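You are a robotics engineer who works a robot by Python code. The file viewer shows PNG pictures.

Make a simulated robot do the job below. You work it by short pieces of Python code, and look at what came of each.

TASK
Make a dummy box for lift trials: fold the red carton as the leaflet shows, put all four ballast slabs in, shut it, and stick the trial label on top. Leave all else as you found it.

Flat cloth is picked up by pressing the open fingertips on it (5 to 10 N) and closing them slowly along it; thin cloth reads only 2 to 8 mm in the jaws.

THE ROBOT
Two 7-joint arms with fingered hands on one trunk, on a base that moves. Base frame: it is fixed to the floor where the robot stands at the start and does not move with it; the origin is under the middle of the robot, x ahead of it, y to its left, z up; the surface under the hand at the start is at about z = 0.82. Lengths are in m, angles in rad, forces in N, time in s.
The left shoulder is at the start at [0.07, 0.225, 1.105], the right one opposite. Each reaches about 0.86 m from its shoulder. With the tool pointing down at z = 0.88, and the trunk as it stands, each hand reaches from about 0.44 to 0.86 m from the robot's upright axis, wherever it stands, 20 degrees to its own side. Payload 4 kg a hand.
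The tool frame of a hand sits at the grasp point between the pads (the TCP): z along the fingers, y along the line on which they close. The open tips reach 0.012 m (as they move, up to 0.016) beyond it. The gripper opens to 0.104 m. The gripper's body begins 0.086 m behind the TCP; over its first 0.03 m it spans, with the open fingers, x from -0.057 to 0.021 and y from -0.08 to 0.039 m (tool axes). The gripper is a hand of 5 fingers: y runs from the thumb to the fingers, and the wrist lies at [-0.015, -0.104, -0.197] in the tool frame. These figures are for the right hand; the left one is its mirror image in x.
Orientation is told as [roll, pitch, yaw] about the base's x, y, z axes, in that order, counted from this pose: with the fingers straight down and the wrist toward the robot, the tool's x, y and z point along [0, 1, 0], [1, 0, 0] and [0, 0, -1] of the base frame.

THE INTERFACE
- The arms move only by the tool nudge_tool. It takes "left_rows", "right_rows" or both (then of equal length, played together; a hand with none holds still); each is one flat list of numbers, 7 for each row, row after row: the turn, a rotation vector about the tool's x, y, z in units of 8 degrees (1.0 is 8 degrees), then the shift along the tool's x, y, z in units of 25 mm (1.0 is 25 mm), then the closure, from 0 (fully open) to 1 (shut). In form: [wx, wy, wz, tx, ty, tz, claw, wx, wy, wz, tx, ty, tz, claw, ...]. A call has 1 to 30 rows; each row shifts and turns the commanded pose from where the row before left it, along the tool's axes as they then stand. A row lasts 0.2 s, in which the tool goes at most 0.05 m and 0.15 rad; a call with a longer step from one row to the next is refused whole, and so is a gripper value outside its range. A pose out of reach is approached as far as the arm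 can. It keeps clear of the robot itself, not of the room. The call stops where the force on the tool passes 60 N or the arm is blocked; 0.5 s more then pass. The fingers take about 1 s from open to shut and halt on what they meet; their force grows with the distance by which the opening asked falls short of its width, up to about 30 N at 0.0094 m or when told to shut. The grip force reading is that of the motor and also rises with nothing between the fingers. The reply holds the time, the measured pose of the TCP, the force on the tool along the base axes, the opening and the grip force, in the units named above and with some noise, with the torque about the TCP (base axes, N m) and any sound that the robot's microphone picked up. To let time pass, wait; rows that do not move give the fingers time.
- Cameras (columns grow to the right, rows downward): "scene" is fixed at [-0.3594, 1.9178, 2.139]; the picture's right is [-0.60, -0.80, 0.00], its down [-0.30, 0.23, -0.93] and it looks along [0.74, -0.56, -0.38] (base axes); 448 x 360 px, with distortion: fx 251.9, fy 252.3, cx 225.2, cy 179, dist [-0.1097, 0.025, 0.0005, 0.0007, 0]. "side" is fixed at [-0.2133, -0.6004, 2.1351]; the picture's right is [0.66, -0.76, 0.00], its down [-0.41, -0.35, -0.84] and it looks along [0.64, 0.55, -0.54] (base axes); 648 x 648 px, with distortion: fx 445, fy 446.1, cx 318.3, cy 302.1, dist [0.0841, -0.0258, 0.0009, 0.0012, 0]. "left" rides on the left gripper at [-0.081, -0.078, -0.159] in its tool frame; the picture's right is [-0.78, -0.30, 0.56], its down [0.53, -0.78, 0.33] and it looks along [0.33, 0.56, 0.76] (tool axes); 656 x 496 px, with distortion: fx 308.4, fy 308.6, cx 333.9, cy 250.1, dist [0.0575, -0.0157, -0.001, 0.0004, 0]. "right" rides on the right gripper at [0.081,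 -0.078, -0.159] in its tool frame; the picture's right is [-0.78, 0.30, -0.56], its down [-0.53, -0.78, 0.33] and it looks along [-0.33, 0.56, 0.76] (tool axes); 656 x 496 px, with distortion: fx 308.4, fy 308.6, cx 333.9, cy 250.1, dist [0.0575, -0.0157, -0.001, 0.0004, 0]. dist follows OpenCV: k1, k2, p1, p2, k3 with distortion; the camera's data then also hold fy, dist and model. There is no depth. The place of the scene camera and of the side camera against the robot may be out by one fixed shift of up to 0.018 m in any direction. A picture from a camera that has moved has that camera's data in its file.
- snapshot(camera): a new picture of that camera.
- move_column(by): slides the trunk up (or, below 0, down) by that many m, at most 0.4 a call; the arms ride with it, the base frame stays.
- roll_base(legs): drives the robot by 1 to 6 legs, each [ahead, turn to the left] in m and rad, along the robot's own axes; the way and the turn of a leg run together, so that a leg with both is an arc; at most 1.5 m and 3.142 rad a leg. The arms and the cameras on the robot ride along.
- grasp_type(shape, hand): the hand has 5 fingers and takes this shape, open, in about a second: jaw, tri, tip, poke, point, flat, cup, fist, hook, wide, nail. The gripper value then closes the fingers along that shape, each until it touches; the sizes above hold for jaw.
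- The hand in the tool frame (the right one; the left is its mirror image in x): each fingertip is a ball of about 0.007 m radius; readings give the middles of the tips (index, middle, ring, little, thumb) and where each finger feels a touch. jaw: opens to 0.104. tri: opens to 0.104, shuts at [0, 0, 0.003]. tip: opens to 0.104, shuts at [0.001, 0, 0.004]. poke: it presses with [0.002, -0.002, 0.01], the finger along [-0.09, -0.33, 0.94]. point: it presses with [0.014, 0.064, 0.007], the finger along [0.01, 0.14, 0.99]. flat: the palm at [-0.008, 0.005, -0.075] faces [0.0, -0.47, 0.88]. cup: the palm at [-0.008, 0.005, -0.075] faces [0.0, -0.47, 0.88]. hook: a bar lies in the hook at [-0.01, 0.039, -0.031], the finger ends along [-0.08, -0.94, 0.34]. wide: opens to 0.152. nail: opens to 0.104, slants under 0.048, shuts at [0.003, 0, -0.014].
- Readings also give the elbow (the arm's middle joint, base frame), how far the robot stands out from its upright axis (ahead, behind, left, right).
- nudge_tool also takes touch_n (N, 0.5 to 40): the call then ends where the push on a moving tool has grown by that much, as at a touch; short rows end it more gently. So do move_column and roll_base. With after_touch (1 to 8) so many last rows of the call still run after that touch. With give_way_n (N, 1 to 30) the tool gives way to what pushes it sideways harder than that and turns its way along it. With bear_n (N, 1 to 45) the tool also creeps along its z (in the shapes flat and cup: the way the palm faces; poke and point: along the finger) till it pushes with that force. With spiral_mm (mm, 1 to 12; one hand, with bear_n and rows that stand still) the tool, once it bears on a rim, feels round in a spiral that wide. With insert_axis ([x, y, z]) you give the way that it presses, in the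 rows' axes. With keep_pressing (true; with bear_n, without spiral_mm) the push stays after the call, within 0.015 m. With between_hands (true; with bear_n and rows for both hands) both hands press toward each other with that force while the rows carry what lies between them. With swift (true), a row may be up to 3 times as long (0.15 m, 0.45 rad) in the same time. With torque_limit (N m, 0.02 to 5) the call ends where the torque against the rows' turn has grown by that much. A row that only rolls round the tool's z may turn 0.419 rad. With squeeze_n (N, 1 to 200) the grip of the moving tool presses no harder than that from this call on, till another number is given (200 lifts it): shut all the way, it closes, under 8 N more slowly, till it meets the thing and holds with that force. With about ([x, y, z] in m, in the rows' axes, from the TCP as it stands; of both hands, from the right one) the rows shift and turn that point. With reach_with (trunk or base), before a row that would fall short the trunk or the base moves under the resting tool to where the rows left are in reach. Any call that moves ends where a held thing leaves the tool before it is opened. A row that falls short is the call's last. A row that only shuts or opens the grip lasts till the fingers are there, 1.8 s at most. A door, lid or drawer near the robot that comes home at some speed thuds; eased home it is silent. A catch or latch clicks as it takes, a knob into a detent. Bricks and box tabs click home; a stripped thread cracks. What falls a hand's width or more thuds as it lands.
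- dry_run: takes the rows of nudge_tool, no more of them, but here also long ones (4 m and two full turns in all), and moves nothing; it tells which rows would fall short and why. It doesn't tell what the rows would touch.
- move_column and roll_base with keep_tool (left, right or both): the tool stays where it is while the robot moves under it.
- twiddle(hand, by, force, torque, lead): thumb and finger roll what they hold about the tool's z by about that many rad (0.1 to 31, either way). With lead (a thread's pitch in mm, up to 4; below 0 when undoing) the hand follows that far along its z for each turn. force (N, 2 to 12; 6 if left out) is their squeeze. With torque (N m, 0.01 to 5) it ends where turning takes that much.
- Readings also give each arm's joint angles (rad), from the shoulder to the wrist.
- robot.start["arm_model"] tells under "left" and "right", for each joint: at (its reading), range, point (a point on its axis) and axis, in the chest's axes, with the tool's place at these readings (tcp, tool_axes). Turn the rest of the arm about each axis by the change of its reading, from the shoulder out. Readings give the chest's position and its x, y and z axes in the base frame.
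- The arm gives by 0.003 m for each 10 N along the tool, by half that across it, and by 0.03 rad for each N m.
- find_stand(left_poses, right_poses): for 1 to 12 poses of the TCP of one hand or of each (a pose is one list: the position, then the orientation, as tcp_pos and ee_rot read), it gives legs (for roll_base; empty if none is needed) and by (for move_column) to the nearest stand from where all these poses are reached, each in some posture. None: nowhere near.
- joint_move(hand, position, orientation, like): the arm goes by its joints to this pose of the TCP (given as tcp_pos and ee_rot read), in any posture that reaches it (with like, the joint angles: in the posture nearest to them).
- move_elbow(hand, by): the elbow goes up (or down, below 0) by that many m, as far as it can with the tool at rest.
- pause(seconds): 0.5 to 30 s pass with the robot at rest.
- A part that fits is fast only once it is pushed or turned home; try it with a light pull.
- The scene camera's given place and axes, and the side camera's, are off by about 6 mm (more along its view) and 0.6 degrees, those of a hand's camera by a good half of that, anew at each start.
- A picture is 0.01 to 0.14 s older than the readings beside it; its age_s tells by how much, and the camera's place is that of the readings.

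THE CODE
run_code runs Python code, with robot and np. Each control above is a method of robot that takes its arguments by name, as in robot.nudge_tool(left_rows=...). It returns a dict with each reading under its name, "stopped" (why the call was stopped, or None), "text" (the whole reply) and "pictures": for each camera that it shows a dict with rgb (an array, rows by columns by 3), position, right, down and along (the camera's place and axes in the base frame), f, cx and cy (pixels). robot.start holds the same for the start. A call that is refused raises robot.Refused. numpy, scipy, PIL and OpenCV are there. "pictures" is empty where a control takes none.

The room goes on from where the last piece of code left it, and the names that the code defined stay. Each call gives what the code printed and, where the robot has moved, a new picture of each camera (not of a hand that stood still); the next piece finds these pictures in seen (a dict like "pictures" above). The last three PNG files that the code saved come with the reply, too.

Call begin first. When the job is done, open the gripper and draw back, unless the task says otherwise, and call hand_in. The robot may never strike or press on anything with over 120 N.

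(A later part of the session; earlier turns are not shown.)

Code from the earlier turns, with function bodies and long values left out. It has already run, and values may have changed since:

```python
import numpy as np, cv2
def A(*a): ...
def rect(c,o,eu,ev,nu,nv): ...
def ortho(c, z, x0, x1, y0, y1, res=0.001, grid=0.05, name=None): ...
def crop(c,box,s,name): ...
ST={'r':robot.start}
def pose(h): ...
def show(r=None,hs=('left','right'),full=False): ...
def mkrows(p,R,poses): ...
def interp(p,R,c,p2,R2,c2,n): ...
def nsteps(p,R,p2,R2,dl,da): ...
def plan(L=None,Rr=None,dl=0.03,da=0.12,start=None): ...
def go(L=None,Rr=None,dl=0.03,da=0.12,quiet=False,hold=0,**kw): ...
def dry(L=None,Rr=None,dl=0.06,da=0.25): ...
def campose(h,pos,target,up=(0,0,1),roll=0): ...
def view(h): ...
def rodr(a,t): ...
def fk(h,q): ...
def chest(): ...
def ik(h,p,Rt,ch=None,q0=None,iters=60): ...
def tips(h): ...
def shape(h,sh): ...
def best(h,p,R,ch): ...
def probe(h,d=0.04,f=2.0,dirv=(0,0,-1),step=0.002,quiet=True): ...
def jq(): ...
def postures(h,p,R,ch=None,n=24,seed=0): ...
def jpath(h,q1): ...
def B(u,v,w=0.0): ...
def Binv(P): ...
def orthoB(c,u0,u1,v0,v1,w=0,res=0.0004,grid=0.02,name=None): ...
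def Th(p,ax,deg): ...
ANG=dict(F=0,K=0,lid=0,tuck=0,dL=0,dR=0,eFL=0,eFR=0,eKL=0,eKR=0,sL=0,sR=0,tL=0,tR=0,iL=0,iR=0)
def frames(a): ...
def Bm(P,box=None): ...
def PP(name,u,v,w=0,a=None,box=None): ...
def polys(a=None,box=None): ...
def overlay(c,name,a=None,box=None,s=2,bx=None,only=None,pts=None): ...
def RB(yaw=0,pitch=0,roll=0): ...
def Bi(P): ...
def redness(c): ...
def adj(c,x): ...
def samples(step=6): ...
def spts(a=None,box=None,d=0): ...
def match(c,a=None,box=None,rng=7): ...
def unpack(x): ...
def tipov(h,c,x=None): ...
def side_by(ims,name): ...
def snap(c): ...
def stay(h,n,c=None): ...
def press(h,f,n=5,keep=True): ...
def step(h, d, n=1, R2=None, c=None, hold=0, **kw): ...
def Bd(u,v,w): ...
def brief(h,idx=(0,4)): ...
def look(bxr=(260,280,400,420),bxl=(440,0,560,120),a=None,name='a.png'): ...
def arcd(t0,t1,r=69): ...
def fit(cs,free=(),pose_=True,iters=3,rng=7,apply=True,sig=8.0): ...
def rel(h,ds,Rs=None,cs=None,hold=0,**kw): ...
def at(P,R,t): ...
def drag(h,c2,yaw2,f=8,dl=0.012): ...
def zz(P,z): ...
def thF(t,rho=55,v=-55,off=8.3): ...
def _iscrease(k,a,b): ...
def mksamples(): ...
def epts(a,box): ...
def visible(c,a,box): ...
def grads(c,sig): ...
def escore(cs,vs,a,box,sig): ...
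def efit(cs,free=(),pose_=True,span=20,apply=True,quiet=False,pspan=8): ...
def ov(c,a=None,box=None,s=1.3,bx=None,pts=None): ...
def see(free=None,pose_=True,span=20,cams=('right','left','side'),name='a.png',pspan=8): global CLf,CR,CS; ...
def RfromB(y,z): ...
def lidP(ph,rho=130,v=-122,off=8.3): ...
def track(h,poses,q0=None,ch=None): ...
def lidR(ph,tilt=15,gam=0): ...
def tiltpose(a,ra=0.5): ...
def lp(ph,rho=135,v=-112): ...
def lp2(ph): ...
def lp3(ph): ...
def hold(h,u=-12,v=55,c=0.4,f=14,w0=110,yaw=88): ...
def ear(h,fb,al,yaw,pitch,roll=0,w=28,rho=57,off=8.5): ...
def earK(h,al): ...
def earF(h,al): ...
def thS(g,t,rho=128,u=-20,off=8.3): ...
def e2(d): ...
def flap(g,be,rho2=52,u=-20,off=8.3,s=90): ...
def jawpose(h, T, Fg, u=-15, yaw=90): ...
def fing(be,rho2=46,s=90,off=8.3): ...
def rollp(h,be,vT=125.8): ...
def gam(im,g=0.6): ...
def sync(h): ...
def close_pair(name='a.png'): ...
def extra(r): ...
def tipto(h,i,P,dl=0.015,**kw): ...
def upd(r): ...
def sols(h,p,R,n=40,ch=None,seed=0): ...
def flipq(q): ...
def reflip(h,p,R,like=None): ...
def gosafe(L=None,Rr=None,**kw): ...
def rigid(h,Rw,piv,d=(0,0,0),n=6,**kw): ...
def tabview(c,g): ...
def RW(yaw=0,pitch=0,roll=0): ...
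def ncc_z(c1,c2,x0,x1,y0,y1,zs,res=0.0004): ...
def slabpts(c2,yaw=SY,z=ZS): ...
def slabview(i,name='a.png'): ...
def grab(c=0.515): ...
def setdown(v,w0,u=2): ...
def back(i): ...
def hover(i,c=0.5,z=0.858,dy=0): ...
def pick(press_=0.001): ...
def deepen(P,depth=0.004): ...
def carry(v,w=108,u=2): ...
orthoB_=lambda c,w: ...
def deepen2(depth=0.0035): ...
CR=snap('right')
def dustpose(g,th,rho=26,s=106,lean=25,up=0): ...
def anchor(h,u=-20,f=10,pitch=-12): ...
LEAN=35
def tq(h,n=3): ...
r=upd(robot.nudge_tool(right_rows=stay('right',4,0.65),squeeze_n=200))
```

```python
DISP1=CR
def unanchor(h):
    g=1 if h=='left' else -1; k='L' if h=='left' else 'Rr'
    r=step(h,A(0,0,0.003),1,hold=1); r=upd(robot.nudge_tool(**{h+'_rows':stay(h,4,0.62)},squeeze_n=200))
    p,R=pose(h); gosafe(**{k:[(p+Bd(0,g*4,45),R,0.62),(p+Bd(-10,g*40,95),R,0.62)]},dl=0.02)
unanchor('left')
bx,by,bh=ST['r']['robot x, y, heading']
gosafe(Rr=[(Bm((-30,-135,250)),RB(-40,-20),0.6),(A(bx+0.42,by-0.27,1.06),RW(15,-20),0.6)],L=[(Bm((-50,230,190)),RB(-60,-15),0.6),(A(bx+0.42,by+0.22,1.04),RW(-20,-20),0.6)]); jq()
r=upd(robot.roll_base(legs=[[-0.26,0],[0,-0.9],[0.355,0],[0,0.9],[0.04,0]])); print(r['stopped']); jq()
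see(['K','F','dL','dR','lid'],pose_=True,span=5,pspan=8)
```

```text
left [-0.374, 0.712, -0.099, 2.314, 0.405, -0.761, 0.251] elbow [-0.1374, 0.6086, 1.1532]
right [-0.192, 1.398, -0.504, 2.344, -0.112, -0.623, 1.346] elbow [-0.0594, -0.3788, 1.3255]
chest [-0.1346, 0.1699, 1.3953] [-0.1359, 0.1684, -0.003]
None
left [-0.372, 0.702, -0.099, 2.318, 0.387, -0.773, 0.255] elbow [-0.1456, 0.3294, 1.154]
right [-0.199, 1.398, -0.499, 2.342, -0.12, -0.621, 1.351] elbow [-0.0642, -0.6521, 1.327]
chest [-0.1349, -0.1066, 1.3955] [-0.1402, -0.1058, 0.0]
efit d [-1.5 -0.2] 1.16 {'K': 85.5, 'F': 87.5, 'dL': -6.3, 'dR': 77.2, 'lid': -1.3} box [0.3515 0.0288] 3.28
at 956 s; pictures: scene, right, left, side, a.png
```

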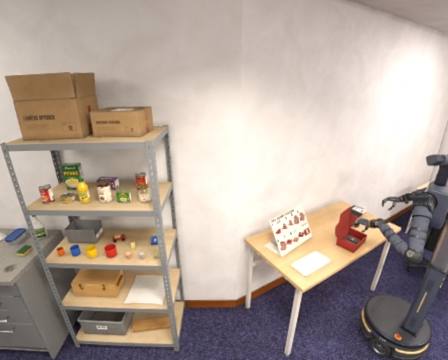

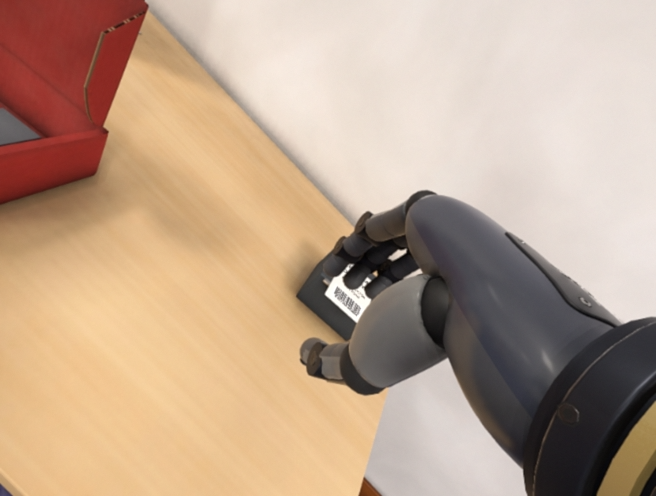

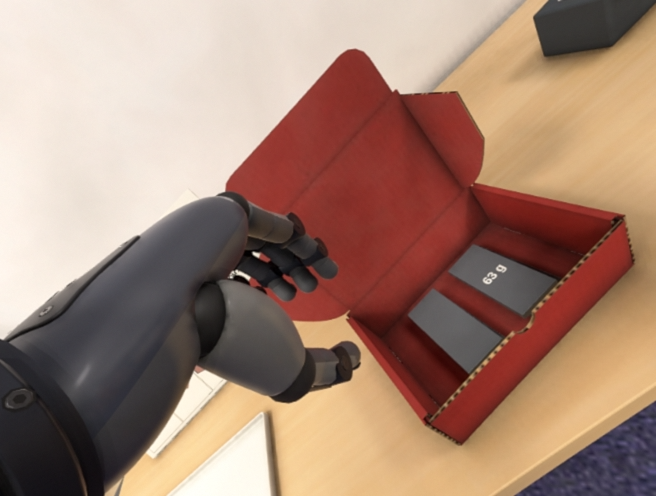

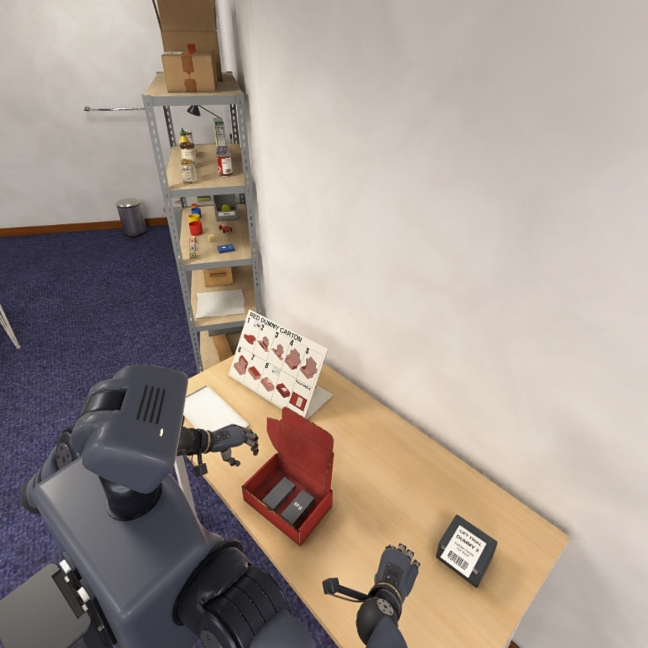

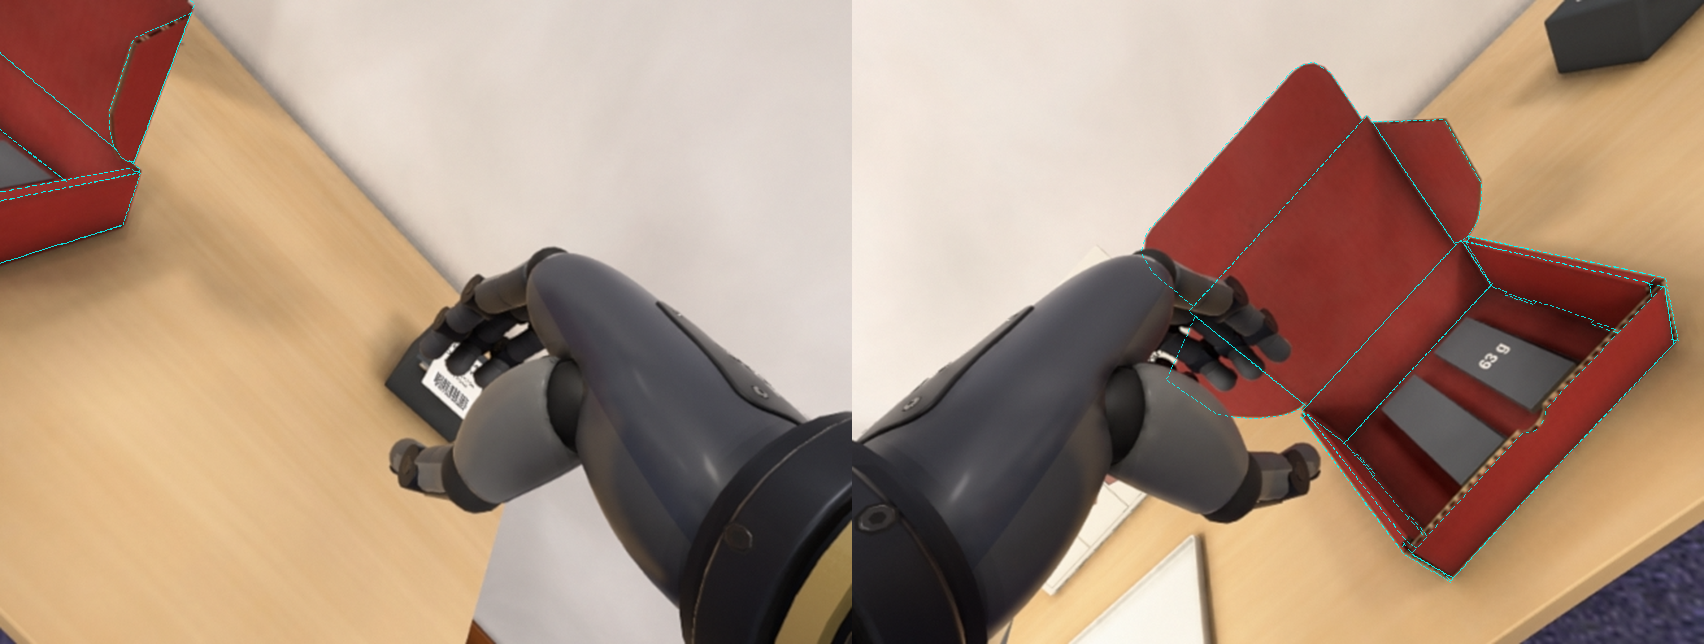

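```python
ANG.update(dL=0)
gosafe(Rr=[(Bm((-60,-230,170)),RB(60,-12),0.62),(Bm((-45,-160,135)),RB(88,-12),0.62)]); jq()
see(['K','dL','dR','lid'],pose_=True,span=4,pspan=5,name='b.png')
anchor('right',u=-42,f=16)
gosafe(L=[(Bm((10,190,250)),RB(0,-10),0.6),(*dustpose(1,0,lean=LEAN,up=0.075),0.6)]); brief('left'); jq()
see(['K','dL','dR','lid'],pose_=True,span=5,pspan=6)
dry(L=[(*dustpose(1,t,lean=LEAN),0.6) for t in (0,30,60,90,118)])
```

```text
left [-0.372, 0.702, -0.099, 2.318, 0.387, -0.771, 0.255] elbow [-0.143, 0.3329, 1.1526]
right [0.88, 0.641, -1.422, 1.567, 1.773, -0.702, -1.072] elbow [0.1458, -0.5101, 1.2203]
chest [-0.1381, -0.107, 1.3961] [-0.1404, -0.1058, 0.0]
efit d [0.6 0.9] 0.11 {'K': 85.1, 'dL': -4.2, 'dR': 77.0, 'lid': -1.2} box [0.3521 0.0297] 3.39
r tcp [ -44.2 -114.    46.2] tips [ -50.3 -103.1   44.5] [ -44.3 -123.8   42. ] F [-0.13, 0.64, 0.28] touch [[0.0067, 0.0046, 0.0033], [-0.0109, 0.0054, 0.0014], [-0.0268, 0.0062, -0.0007], [-0.0433, 0.0079, -0.0131], [-0.0003, -0.005, 0.003]]  []
0.007 17.8
r tcp [ -42.5 -115.3   45.4] tips [ -48.7 -104.4   43.7] [ -42.4 -123.7   41.3] F [-1.76, -2.18, 9.49] touch [[0.0067, 0.0048, 0.0035], [-0.0111, 0.0051, 0.0023], [-0.0275, 0.0063, -0.0019], [-0.0418, 0.0077, -0.013], [0.0004, -0.0049, 0.0034]]  []
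l tcp [103.  177.3 237.8] tips [130.7 170.  235. ] [ 73.7 176.2 238.2] F [0.6, -0.1, 0.3] touch None  []
left [0.384, 0.602, -0.016, 1.463, 1.086, -1.258, 0.237] elbow [0.05, 0.3057, 1.1515]
right [0.754, 0.387, -1.395, 1.196, 1.819, -0.7, -1.342] elbow [0.1481, -0.4344, 1.1683]
chest [-0.141, -0.1065, 1.3954] [-0.1404, -0.1058, 0.0]
efit d [ 4.4 -2.7] -0.53 {'K': 86.4, 'dL': -0.1, 'dR': 77.0, 'lid': -1.3} box [0.3566 0.0273] 2.86
13 rows: every row is in reach
left fingertips at the last pose, as now bent (base frame): [[0.41, 0.154, 1.002], [0.397, 0.146, 0.993], [0.382, 0.138, 0.988], [0.366, 0.13, 0.991], [0.434, 0.102, 0.997]]
at 969 s; pictures: scene, right, left, side, b.png, a.png
```

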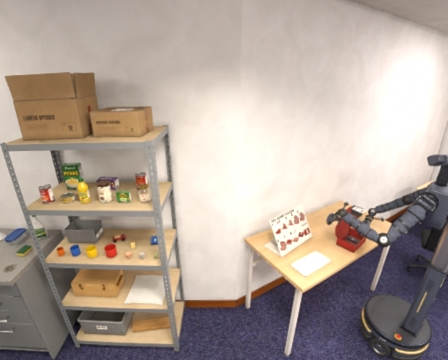

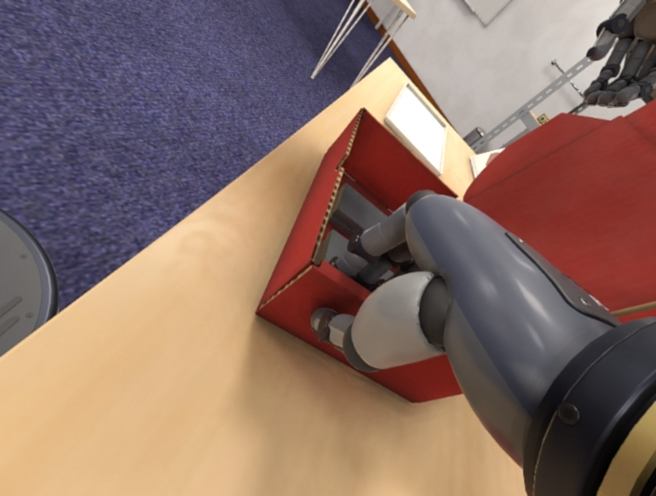

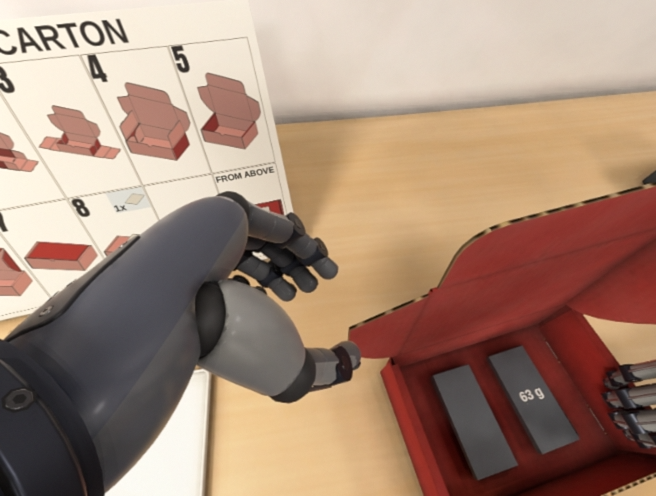

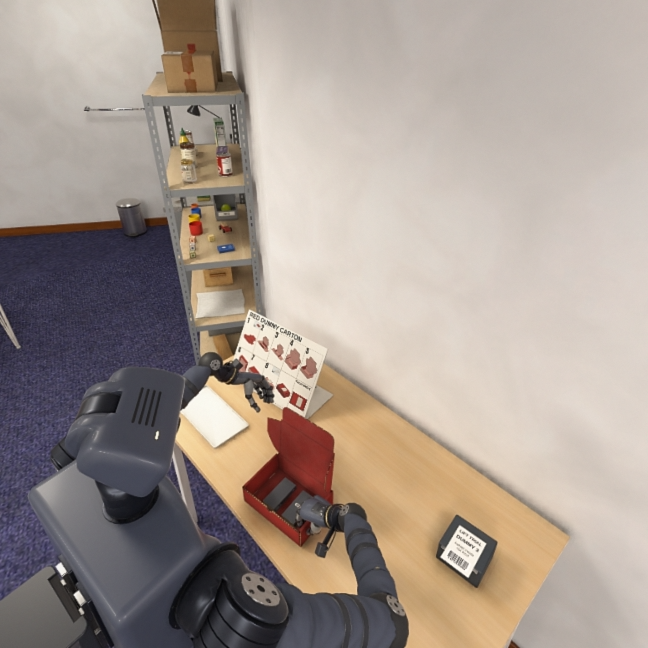

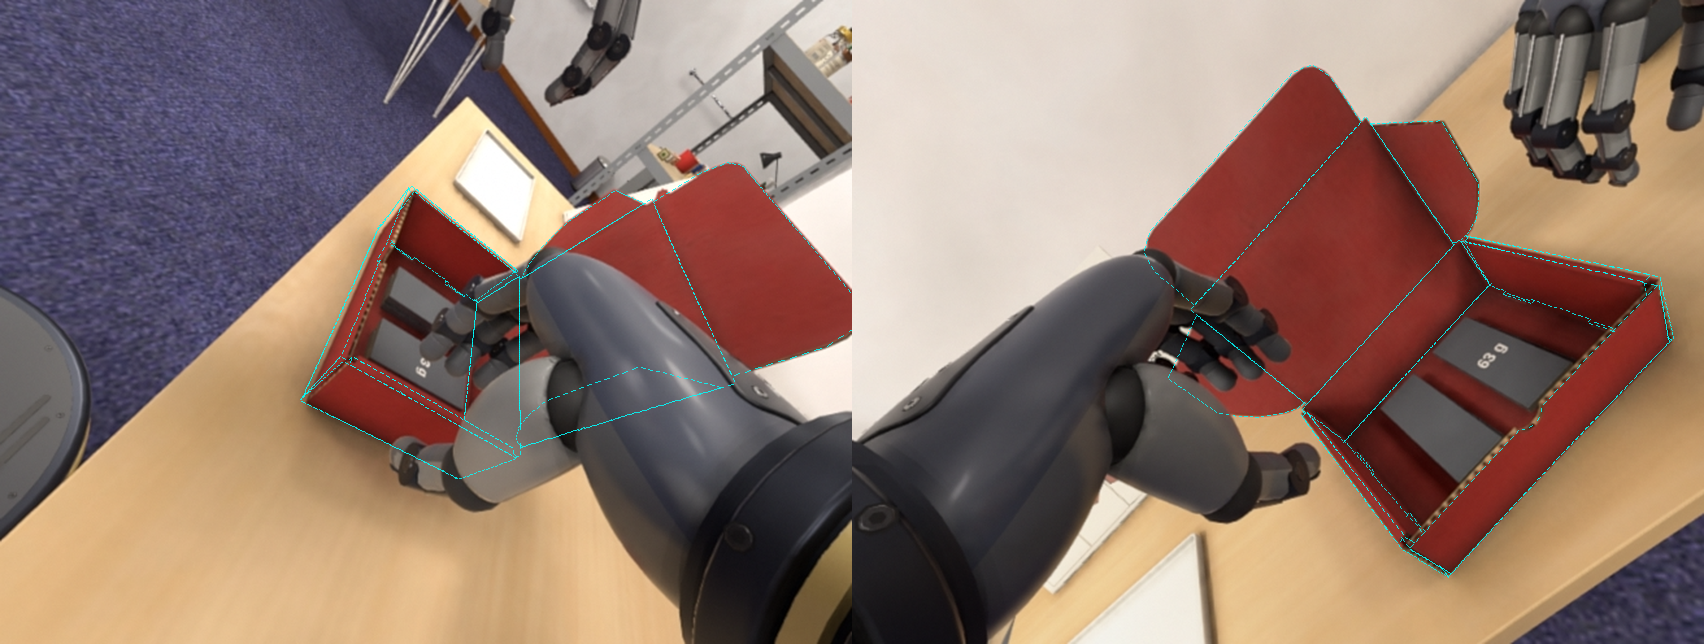

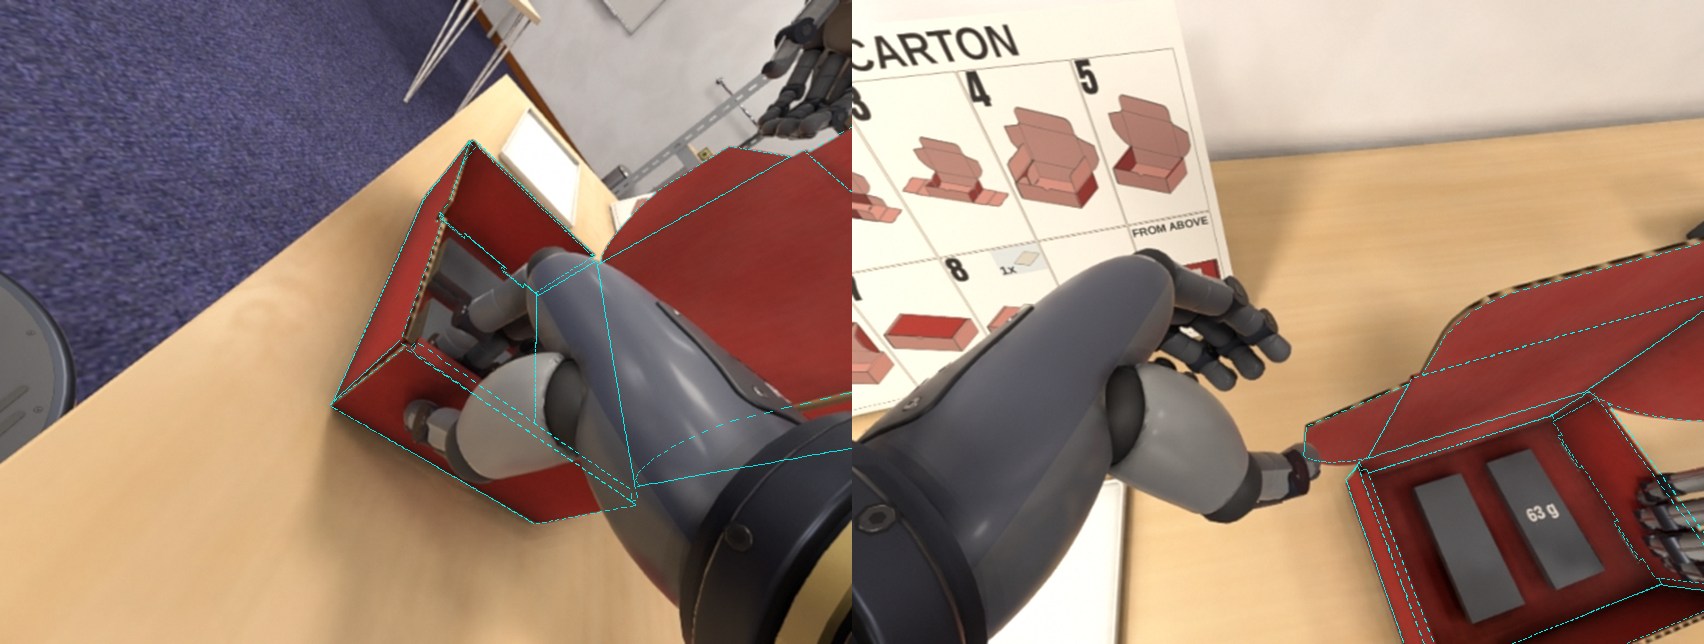

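```python
gosafe(L=[(*dustpose(1,0,lean=LEAN),0.65)],dl=0.015); brief('left')
r=upd(robot.nudge_tool(left_rows=stay('left',3,0.88),squeeze_n=20)); r=upd(robot.nudge_tool(left_rows=stay('left',3,1.0),squeeze_n=20)); brief('left'); print(r['left_width'],r['left_grip_force'])
gosafe(L=[(*dustpose(1,t,lean=LEAN),1.0) for t in (15,30,45,60)],da=0.09); brief('left'); print(tq('left',2))
gosafe(L=[(*dustpose(1,t,lean=LEAN),1.0) for t in (75,90,102,113)],da=0.09); brief('left'); print(tq('left')); brief('right')
ANG.update(dL=114)
see(['dL'],pose_=False,span=10,name='b.png')
gosafe(L=[(*dustpose(1,t,lean=LEAN),1.0) for t in (100,85,76)],da=0.09); print(tq('left'))
r=upd(robot.nudge_tool(left_rows=stay('left',4,0.65),squeeze_n=200)); brief('left')
gosafe(L=[(*dustpose(1,76,lean=LEAN,up=0.075),0.65)],dl=0.02); brief('left')
ANG.update(dL=77)
see(['dL','dR','lid'],pose_=True,span=12,pspan=4)
```

```text
l tcp [ 89.9 134.9 175.4] tips [113.8 128.3 173.9] [ 64.6 133.3 175.6] F [-0.2, 0.5, 0.1] touch None  []
l tcp [ 90.2 135.7 175.8] tips [ 96.3 128.  175.1] [ 82.9 134.3 175. ] F [-0.04, 0.09, 0.19] touch [[-0.0065, 0.0023, 0.004], [0.0102, -0.0001, 0.004], [0.0269, -0.0011, -0.0002], None, [0.0002, -0.0021, 0.001]]  []
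0.0 19.6
l tcp [ 68.2 121.2 180.6] tips [ 77.4 122.  180.6] [ 65.7 114.3 179.3] F [1.0, -0.1, -1.1] touch [[-0.0051, 0.0003, 0.0042], [0.0107, 0.0, 0.005], [0.0279, 0.0, 0.0012], None, [-0.0005, -0.0022, 0.0023]]  []
[ 0.075 -0.005 -0.085]
l tcp [ 65.7  95.7 179.2] tips [ 71.  103.2 180.3] [ 69.9  89.  178. ] F [-0.3, -1.4, -2.4] touch [[-0.0066, 0.0006, 0.0028], [0.0083, 0.0004, 0.0043], [0.0281, -0.0001, 0.0003], None, [-0.001, -0.0029, 0.0026]]  []
[ 0.05   0.01  -0.117]
r tcp [ -47.2 -111.5   44.8] tips [ -53.  -102.4   42.6] [ -47.1 -120.8   40.7] F [-1.84, -1.04, 7.83] touch [[0.0055, 0.0057, 0.0034], [-0.0112, 0.0052, 0.003], [-0.0272, 0.0064, -0.0024], [-0.0421, 0.0075, -0.0136], [-0.0006, -0.0049, 0.0039]]  []
efit d [0. 0.] 0.0 {'dL': 117.2} box [0.3566 0.0273] 2.86
[ 0.037 -0.06  -0.063]
l tcp [ 62.6 114.5 178.3] tips [ 75.3 137.  177.4] [ 58.2  89.8 176. ] F [0.16, -0.4, -0.28] touch None  []
l tcp [ 28.8 124.  243.4] tips [ 41.4 146.5 242.5] [ 24.3  99.3 241.1] F [1.1, 1.0, 0.0] touch None  []
efit d [ 0.6 -0.8] 0.11 {'dL': 83.8, 'dR': 76.3, 'lid': -1.0} box [0.3572 0.0265] 2.96
at 988 s; pictures: scene, left, side, b.png, a.png
```

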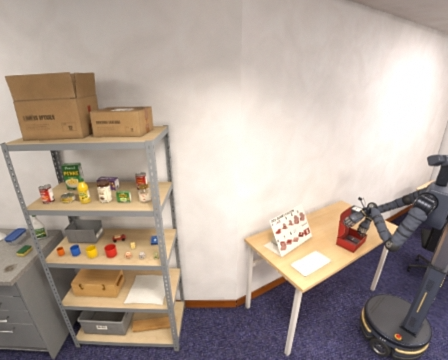

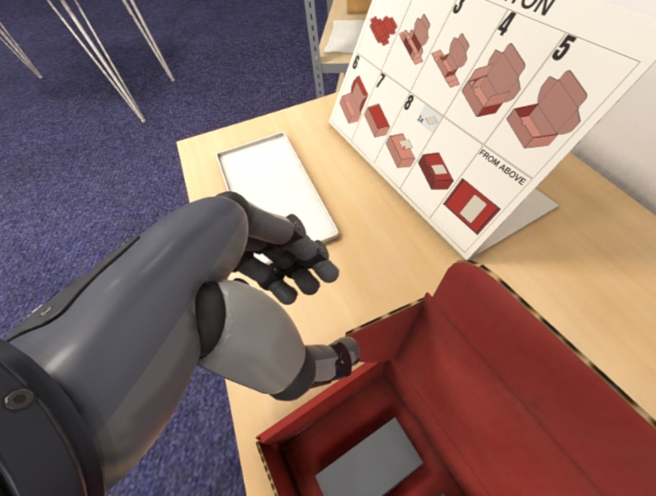

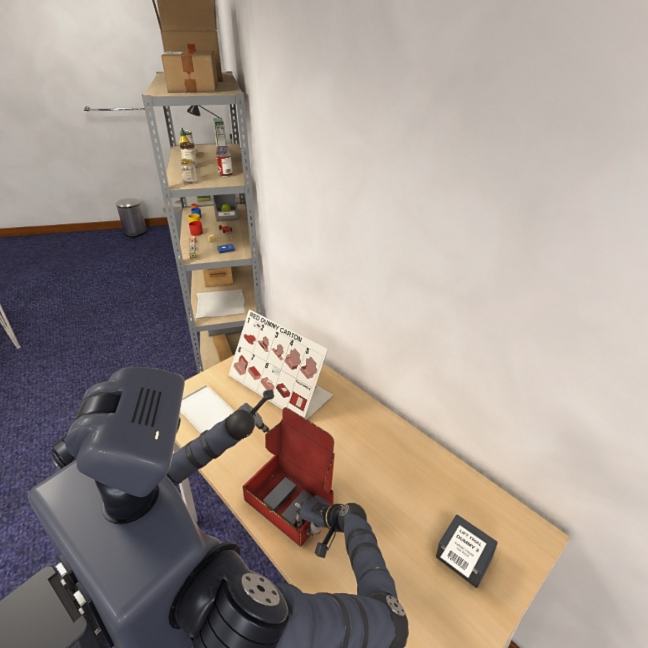

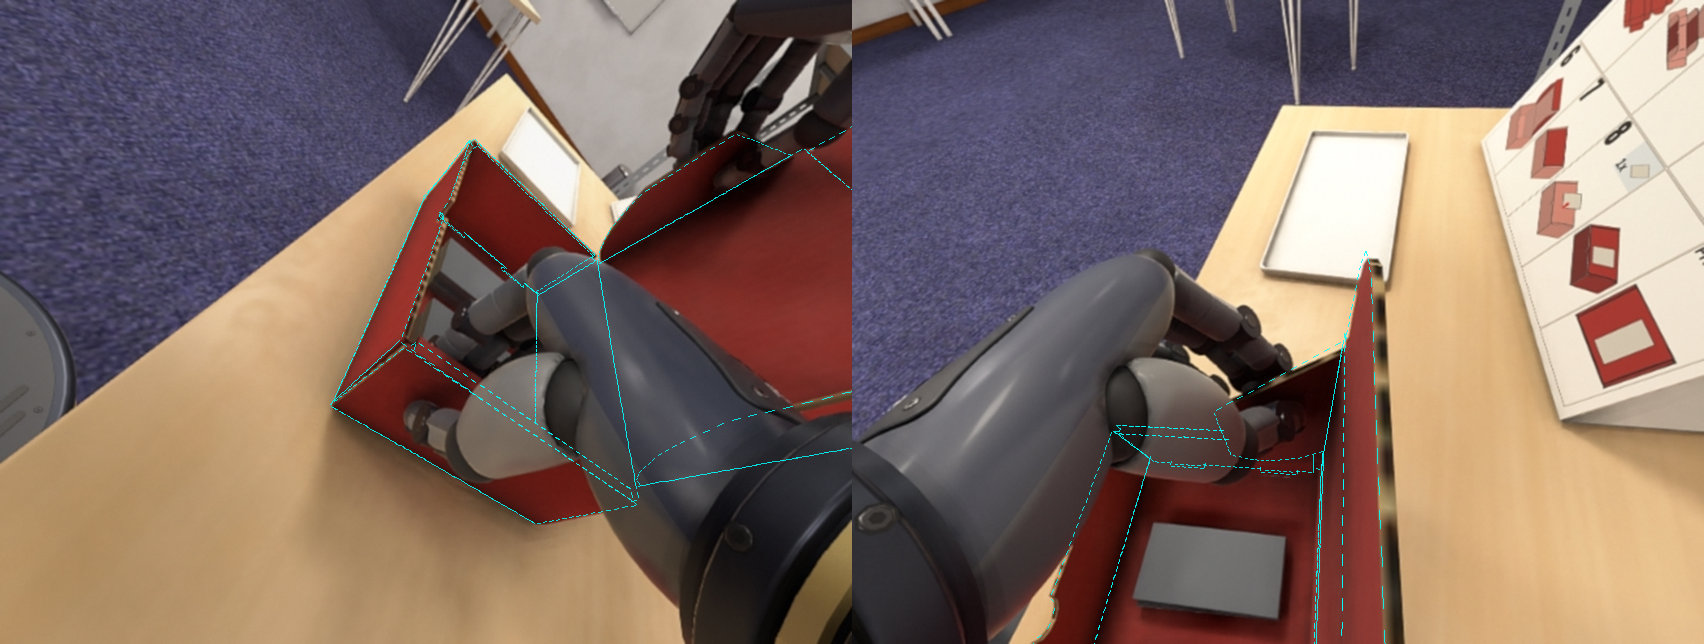

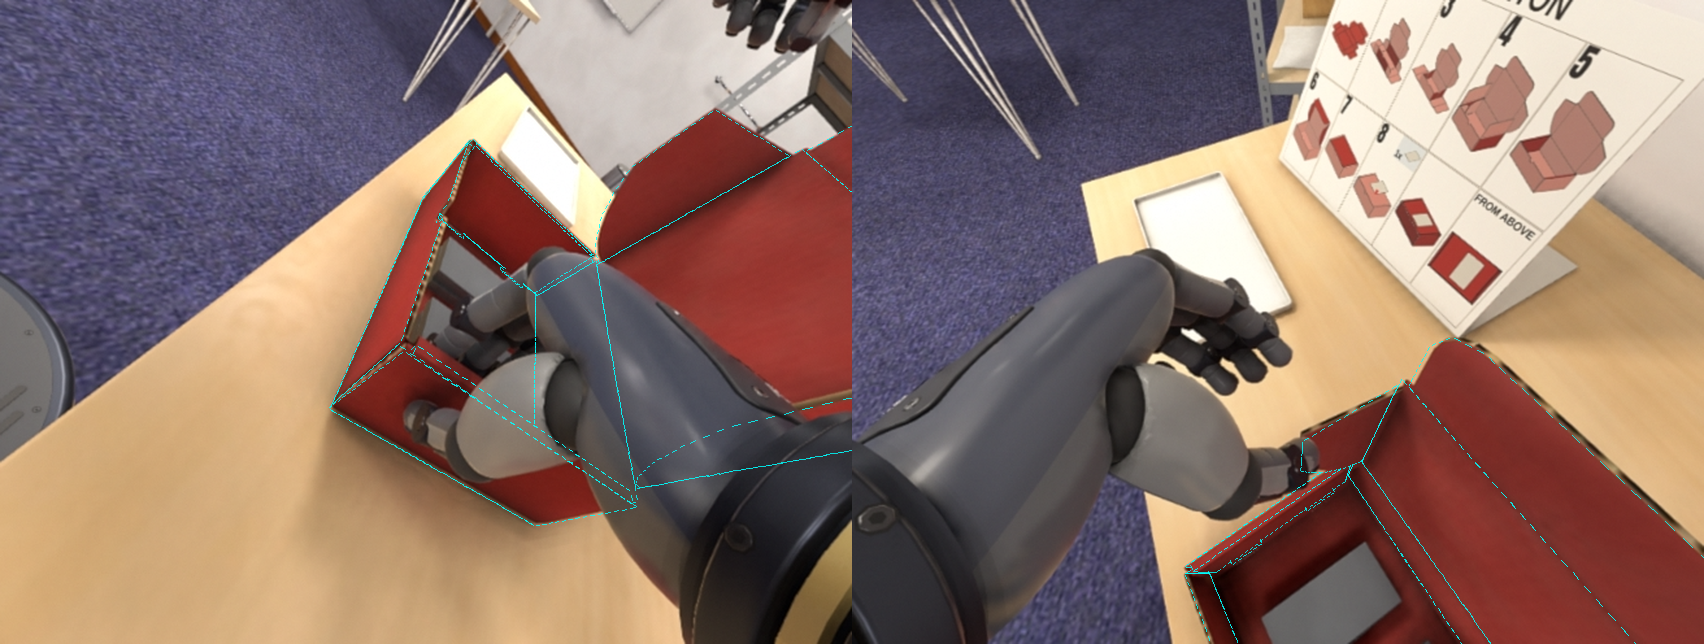

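```python
def tuckpose(th,rho=50,v=25,k=0.85,up=0,lead=0):
    a={'tuck':th}; P=PP('tuck',296.8+rho,v,0,a); ph=ANG['K']+ANG['lid']
    R=RB(0,-(ph-90+k*th+lead)); return P-R[:,2]*(0.003+up),R
track('left',[tuckpose(0,up=0.05)]+[tuckpose(t) for t in (0,25,50,75,95)])
gosafe(L=[(Bm((20,120,330)),RB(30,-10),0.65),(*tuckpose(0,up=0.055),0.65)]); brief('left'); jq()
see(['tuck','lid'],pose_=True,span=5,pspan=3)
dry(L=[(*tuckpose(t),0.6) for t in (0,25,50,75,95)])
```

```text
[ 1.05  0.61 -1.    1.72  0.72 -1.53  0.92] err 0.000 margin 0.47 [0.18 0.29 1.27] cam [ 0.397 -0.027  1.309] wrist z 1.349
[ 1.    0.63 -1.09  1.71  0.67 -1.42  0.97] err 0.000 margin 0.59 [0.17 0.3  1.25] cam [ 0.393 -0.028  1.259] wrist z 1.299
[ 0.84  0.75 -1.16  2.    0.18 -1.3   1.24] err 0.000 margin 0.52 [0.12 0.33 1.23] cam [ 0.316 -0.032  1.221] wrist z 1.250
[ 0.62  0.78 -1.25  2.06 -0.48 -1.23  1.52] err 0.000 margin 0.46 [0.08 0.34 1.2 ] cam [ 0.258 -0.035  1.156] wrist z 1.170
[ 0.45  0.72 -1.31  1.87 -1.14 -1.24  1.87] err 0.000 margin 0.65 [0.04 0.32 1.16] cam [ 0.228 -0.036  1.074] wrist z 1.071
[ 0.4   0.61 -1.35  1.56 -1.55 -1.38  2.17] err 0.000 margin 0.62 [0.04 0.29 1.14] cam [ 0.228 -0.036  1.004] wrist z 0.988
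l tcp [102.4  23.6 327.2] tips [126.8  17.7 321.1] [ 77.3  23.9 326.3] F [-0.5, 0.0, 0.6] touch None  []
left [0.801, 0.368, -0.557, 1.721, 0.429, -1.74, 0.616] elbow [0.1646, 0.231, 1.1908]
right [0.754, 0.386, -1.395, 1.194, 1.819, -0.698, -1.34] elbow [0.1522, -0.4363, 1.1694]
chest [-0.1419, -0.1064, 1.3949] [-0.1404, -0.1059, 0.0]
efit d [0.5 1.4] -0.22 {'tuck': 0.8, 'lid': -1.0} box [0.3576 0.028 ] 2.74
9 rows: every row is in reach
left fingertips at the last pose, as now bent (base frame): [[0.408, 0.05, 1.064], [0.407, 0.067, 1.064], [0.403, 0.083, 1.066], [0.391, 0.098, 1.071], [0.395, 0.055, 1.015]]
at 992 s; pictures: scene, left, side, a.png
```

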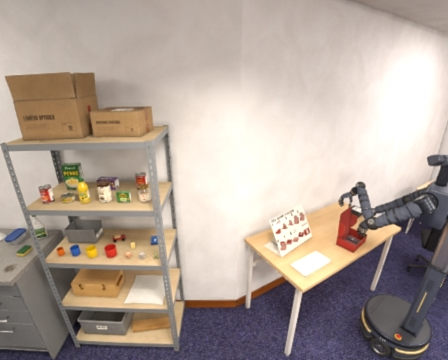

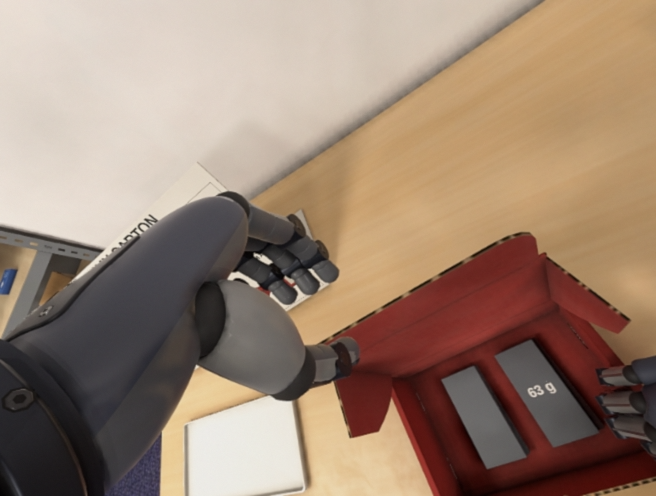

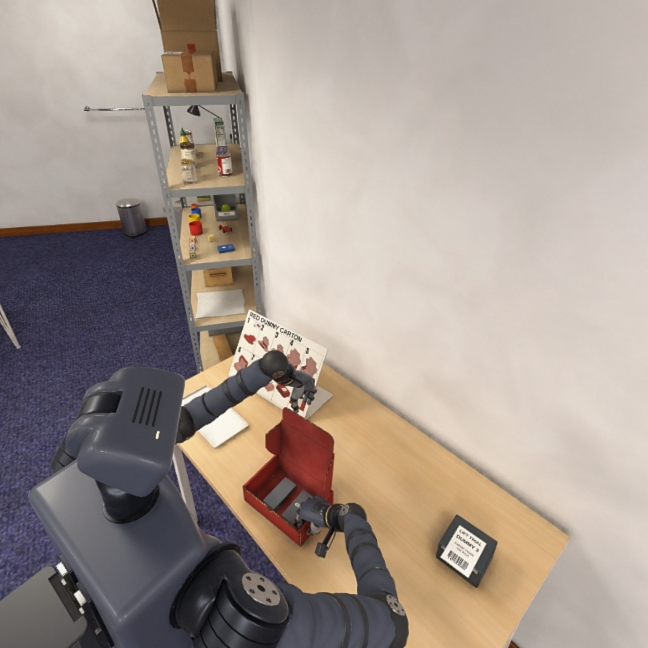

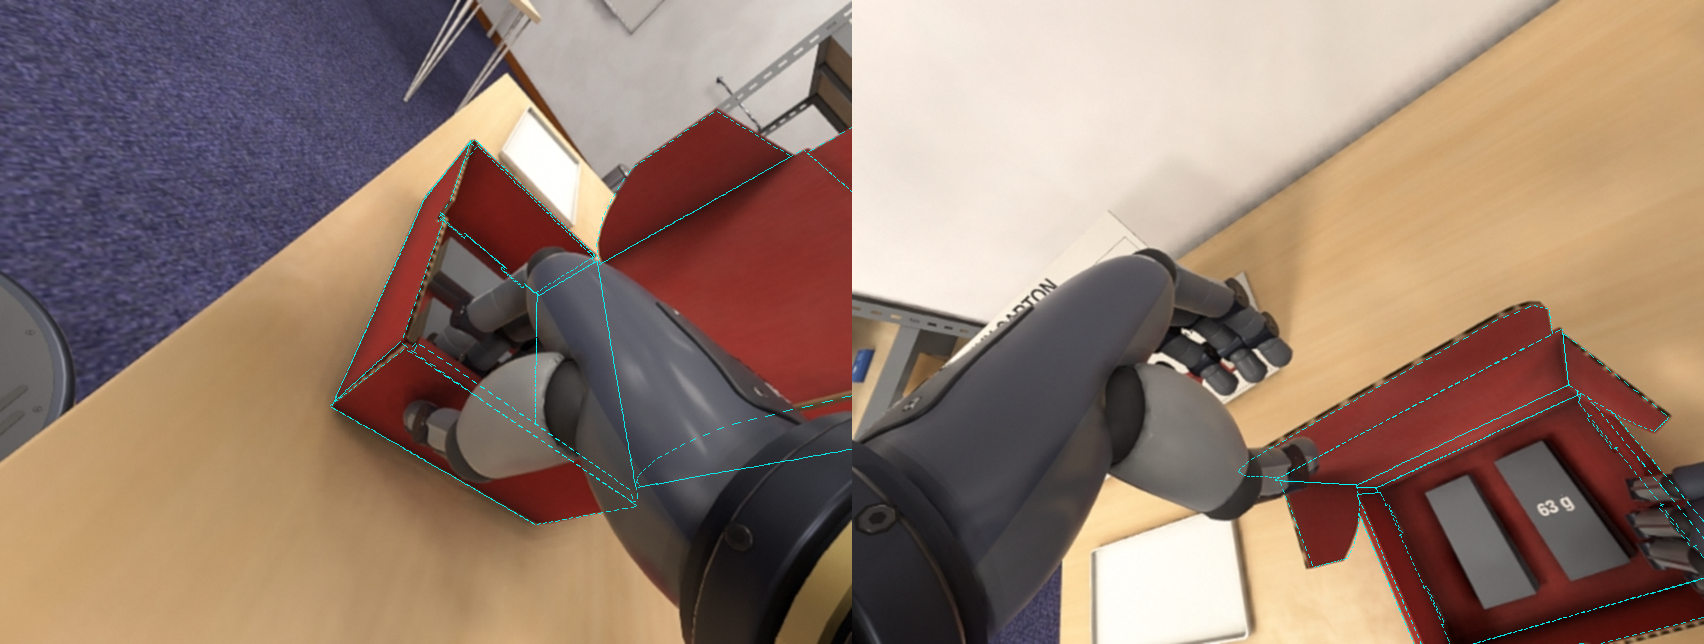

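```python
RHO=47
gosafe(L=[(*tuckpose(0,RHO),0.68)],dl=0.012); brief('left')
r=upd(robot.nudge_tool(left_rows=stay('left',3,0.88),squeeze_n=25)); r=upd(robot.nudge_tool(left_rows=stay('left',3,1.0),squeeze_n=25)); brief('left'); print(r['left_width'],r['left_grip_force'])
for t,ld in ((10,6),(20,8),(30,8),(42,6)):
    gosafe(L=[(*tuckpose(t,RHO,lead=ld),1.0)],da=0.08,dl=0.006); brief('left')
    if np.linalg.norm(ST['r']['left_force'])>20: break
ANG.update(tuck=30)
see(['tuck','lid'],pose_=False,span=20)
```

```text
l tcp [ 99.1  25.5 268.6] tips [122.4  19.3 262.4] [ 75.5  24.1 267.7] F [1.6, -1.1, 0.9] touch None  []
l tcp [ 99.5  25.7 268.8] tips [103.2  12.3 266.6] [ 91.4  25.1 266.3] F [-0.14, 0.22, 0.23] touch [[-0.0129, -0.0005, 0.0024], [0.0107, 0.0, 0.0033], [0.0287, 0.0001, -0.0003], [0.042, -0.0005, -0.0109], [-0.0007, -0.0035, 0.0034]]  []
0.0 24.6
l tcp [ 87.6  24.  269.9] tips [ 92.   18.2 267.9] [ 79.9  24.  265.1] F [0.6, 0.1, 1.7] touch [[-0.0057, 0.0002, 0.0037], [0.01, 0.0001, 0.0032], [0.0282, 0.0002, 0.0003], [0.0421, 0.0013, -0.011], [0.0, -0.0031, 0.0031]]  []
l tcp [ 80.9  24.8 268.5] tips [ 86.5  21.5 267.3] [ 75.4  23.7 262.8] F [-1.0, -0.7, 4.4] touch [[-0.0037, -0.0005, 0.0029], [0.01, 0.0005, 0.0025], [0.0282, 0.0008, -0.0003], [0.0429, 0.0038, -0.0105], [-0.0008, -0.0034, 0.0033]]  []
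l tcp [ 72.   23.7 266.4] tips [ 77.8  20.8 265.7] [ 66.9  22.4 261.2] F [-1.3, -0.1, 9.8] touch [[-0.0032, 0.0007, 0.0024], [0.0108, 0.0011, 0.0027], [0.0279, 0.001, -0.0003], [0.043, 0.0038, -0.0108], [-0.0013, -0.0027, 0.0028]]  []
l tcp [ 62.8  25.7 261.2] tips [ 68.9  20.9 261.5] [ 58.4  24.4 255.4] F [-0.6, -3.9, 10.8] touch [[-0.0042, 0.0008, 0.0039], [0.0096, 0.0008, 0.0042], [0.0288, 0.0006, 0.0], [0.042, 0.0017, -0.0113], [-0.0008, -0.0018, 0.0024]]  []
efit d [0. 0.] 0.0 {'tuck': 43.0, 'lid': -1.0} box [0.3576 0.028 ] 2.74
at 1000 s; pictures: scene, left, side, a.png
```

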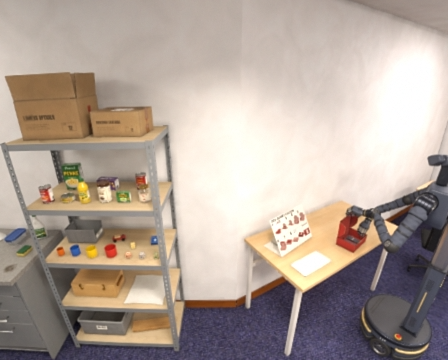

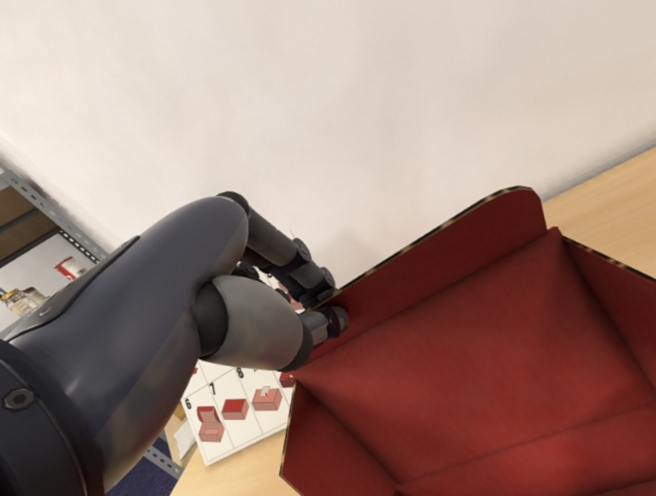

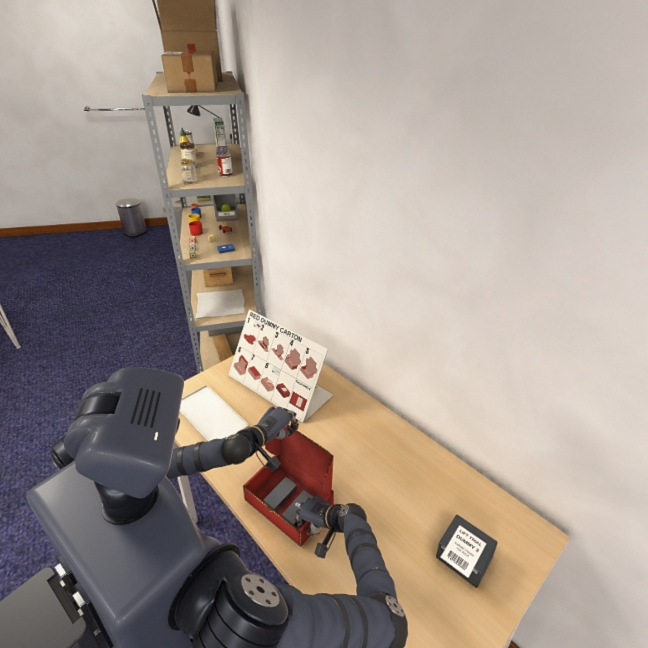

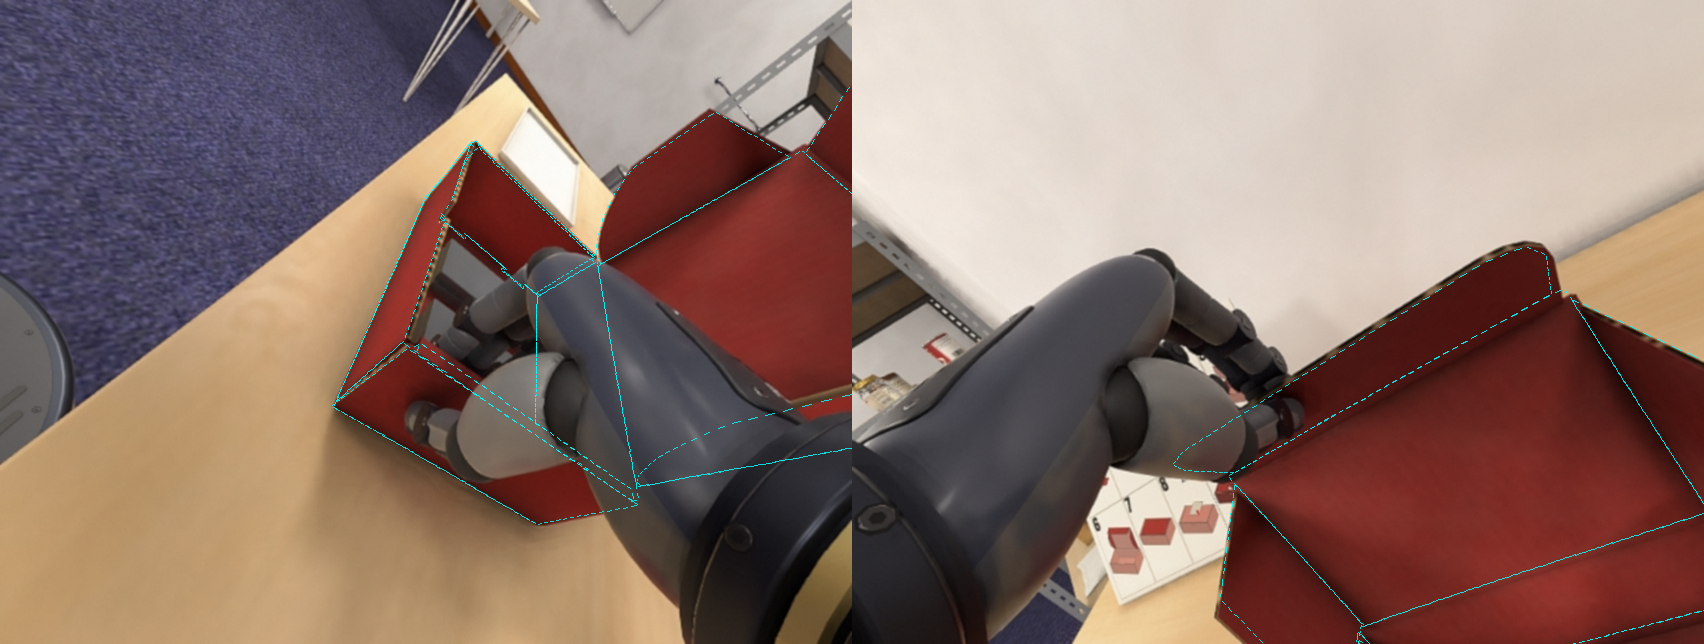

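```python
ANG.update(tuck=0)
for t,ld in ((55,4),(68,2),(80,0),(93,0)):
    gosafe(L=[(*tuckpose(t,RHO,lead=ld),1.0)],da=0.08,dl=0.006); brief('left')
    if np.linalg.norm(ST['r']['left_force'])>20: break
ANG.update(tuck=93)
see(['tuck','lid'],pose_=False,span=12)
```

```text
l tcp [ 56.   24.3 247.8] tips [ 62.   19.5 249.1] [ 52.7  24.  241.4] F [-0.7, -2.1, 7.0] touch [[-0.0039, 0.0009, 0.0039], [0.0096, 0.0014, 0.005], [0.0276, 0.0009, 0.001], [0.0433, -0.0013, -0.0112], [-0.0002, -0.0023, 0.0026]]  []
l tcp [ 49.4  24.6 240.4] tips [ 55.1  19.8 242.7] [ 47.2  24.3 233.6] F [-0.9, -3.1, 6.1] touch [[-0.0033, 0.0013, 0.0032], [0.0095, 0.0012, 0.0043], [0.0277, 0.0009, 0.0015], [0.0428, -0.0011, -0.0104], [-0.0001, -0.0022, 0.0018]]  []
l tcp [ 45.3  23.9 231.3] tips [ 50.8  20.3 236. ] [ 44.   23.6 224.2] F [-1.1, -3.4, 5.5] touch [[-0.0043, 0.0029, 0.0048], [0.011, 0.002, 0.0052], [0.0279, 0.0005, 0.0014], [0.0432, -0.0009, -0.0114], [-0.0002, -0.0017, 0.0013]]  []
l tcp [ 45.1  24.9 222.1] tips [ 50.5  17.2 227.2] [ 45.4  24.  215.1] F [-0.4, -3.7, 5.3] touch [[-0.0066, 0.0022, 0.0048], [0.0109, 0.0013, 0.0042], [0.0281, 0.0011, 0.0007], [0.043, -0.0017, -0.0119], [-0.0012, -0.0022, 0.0012]]  []
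efit d [0. 0.] 0.0 {'tuck': 96.1, 'lid': -1.3} box [0.3576 0.028 ] 2.74
at 1004 s; pictures: scene, left, side, a.png
```

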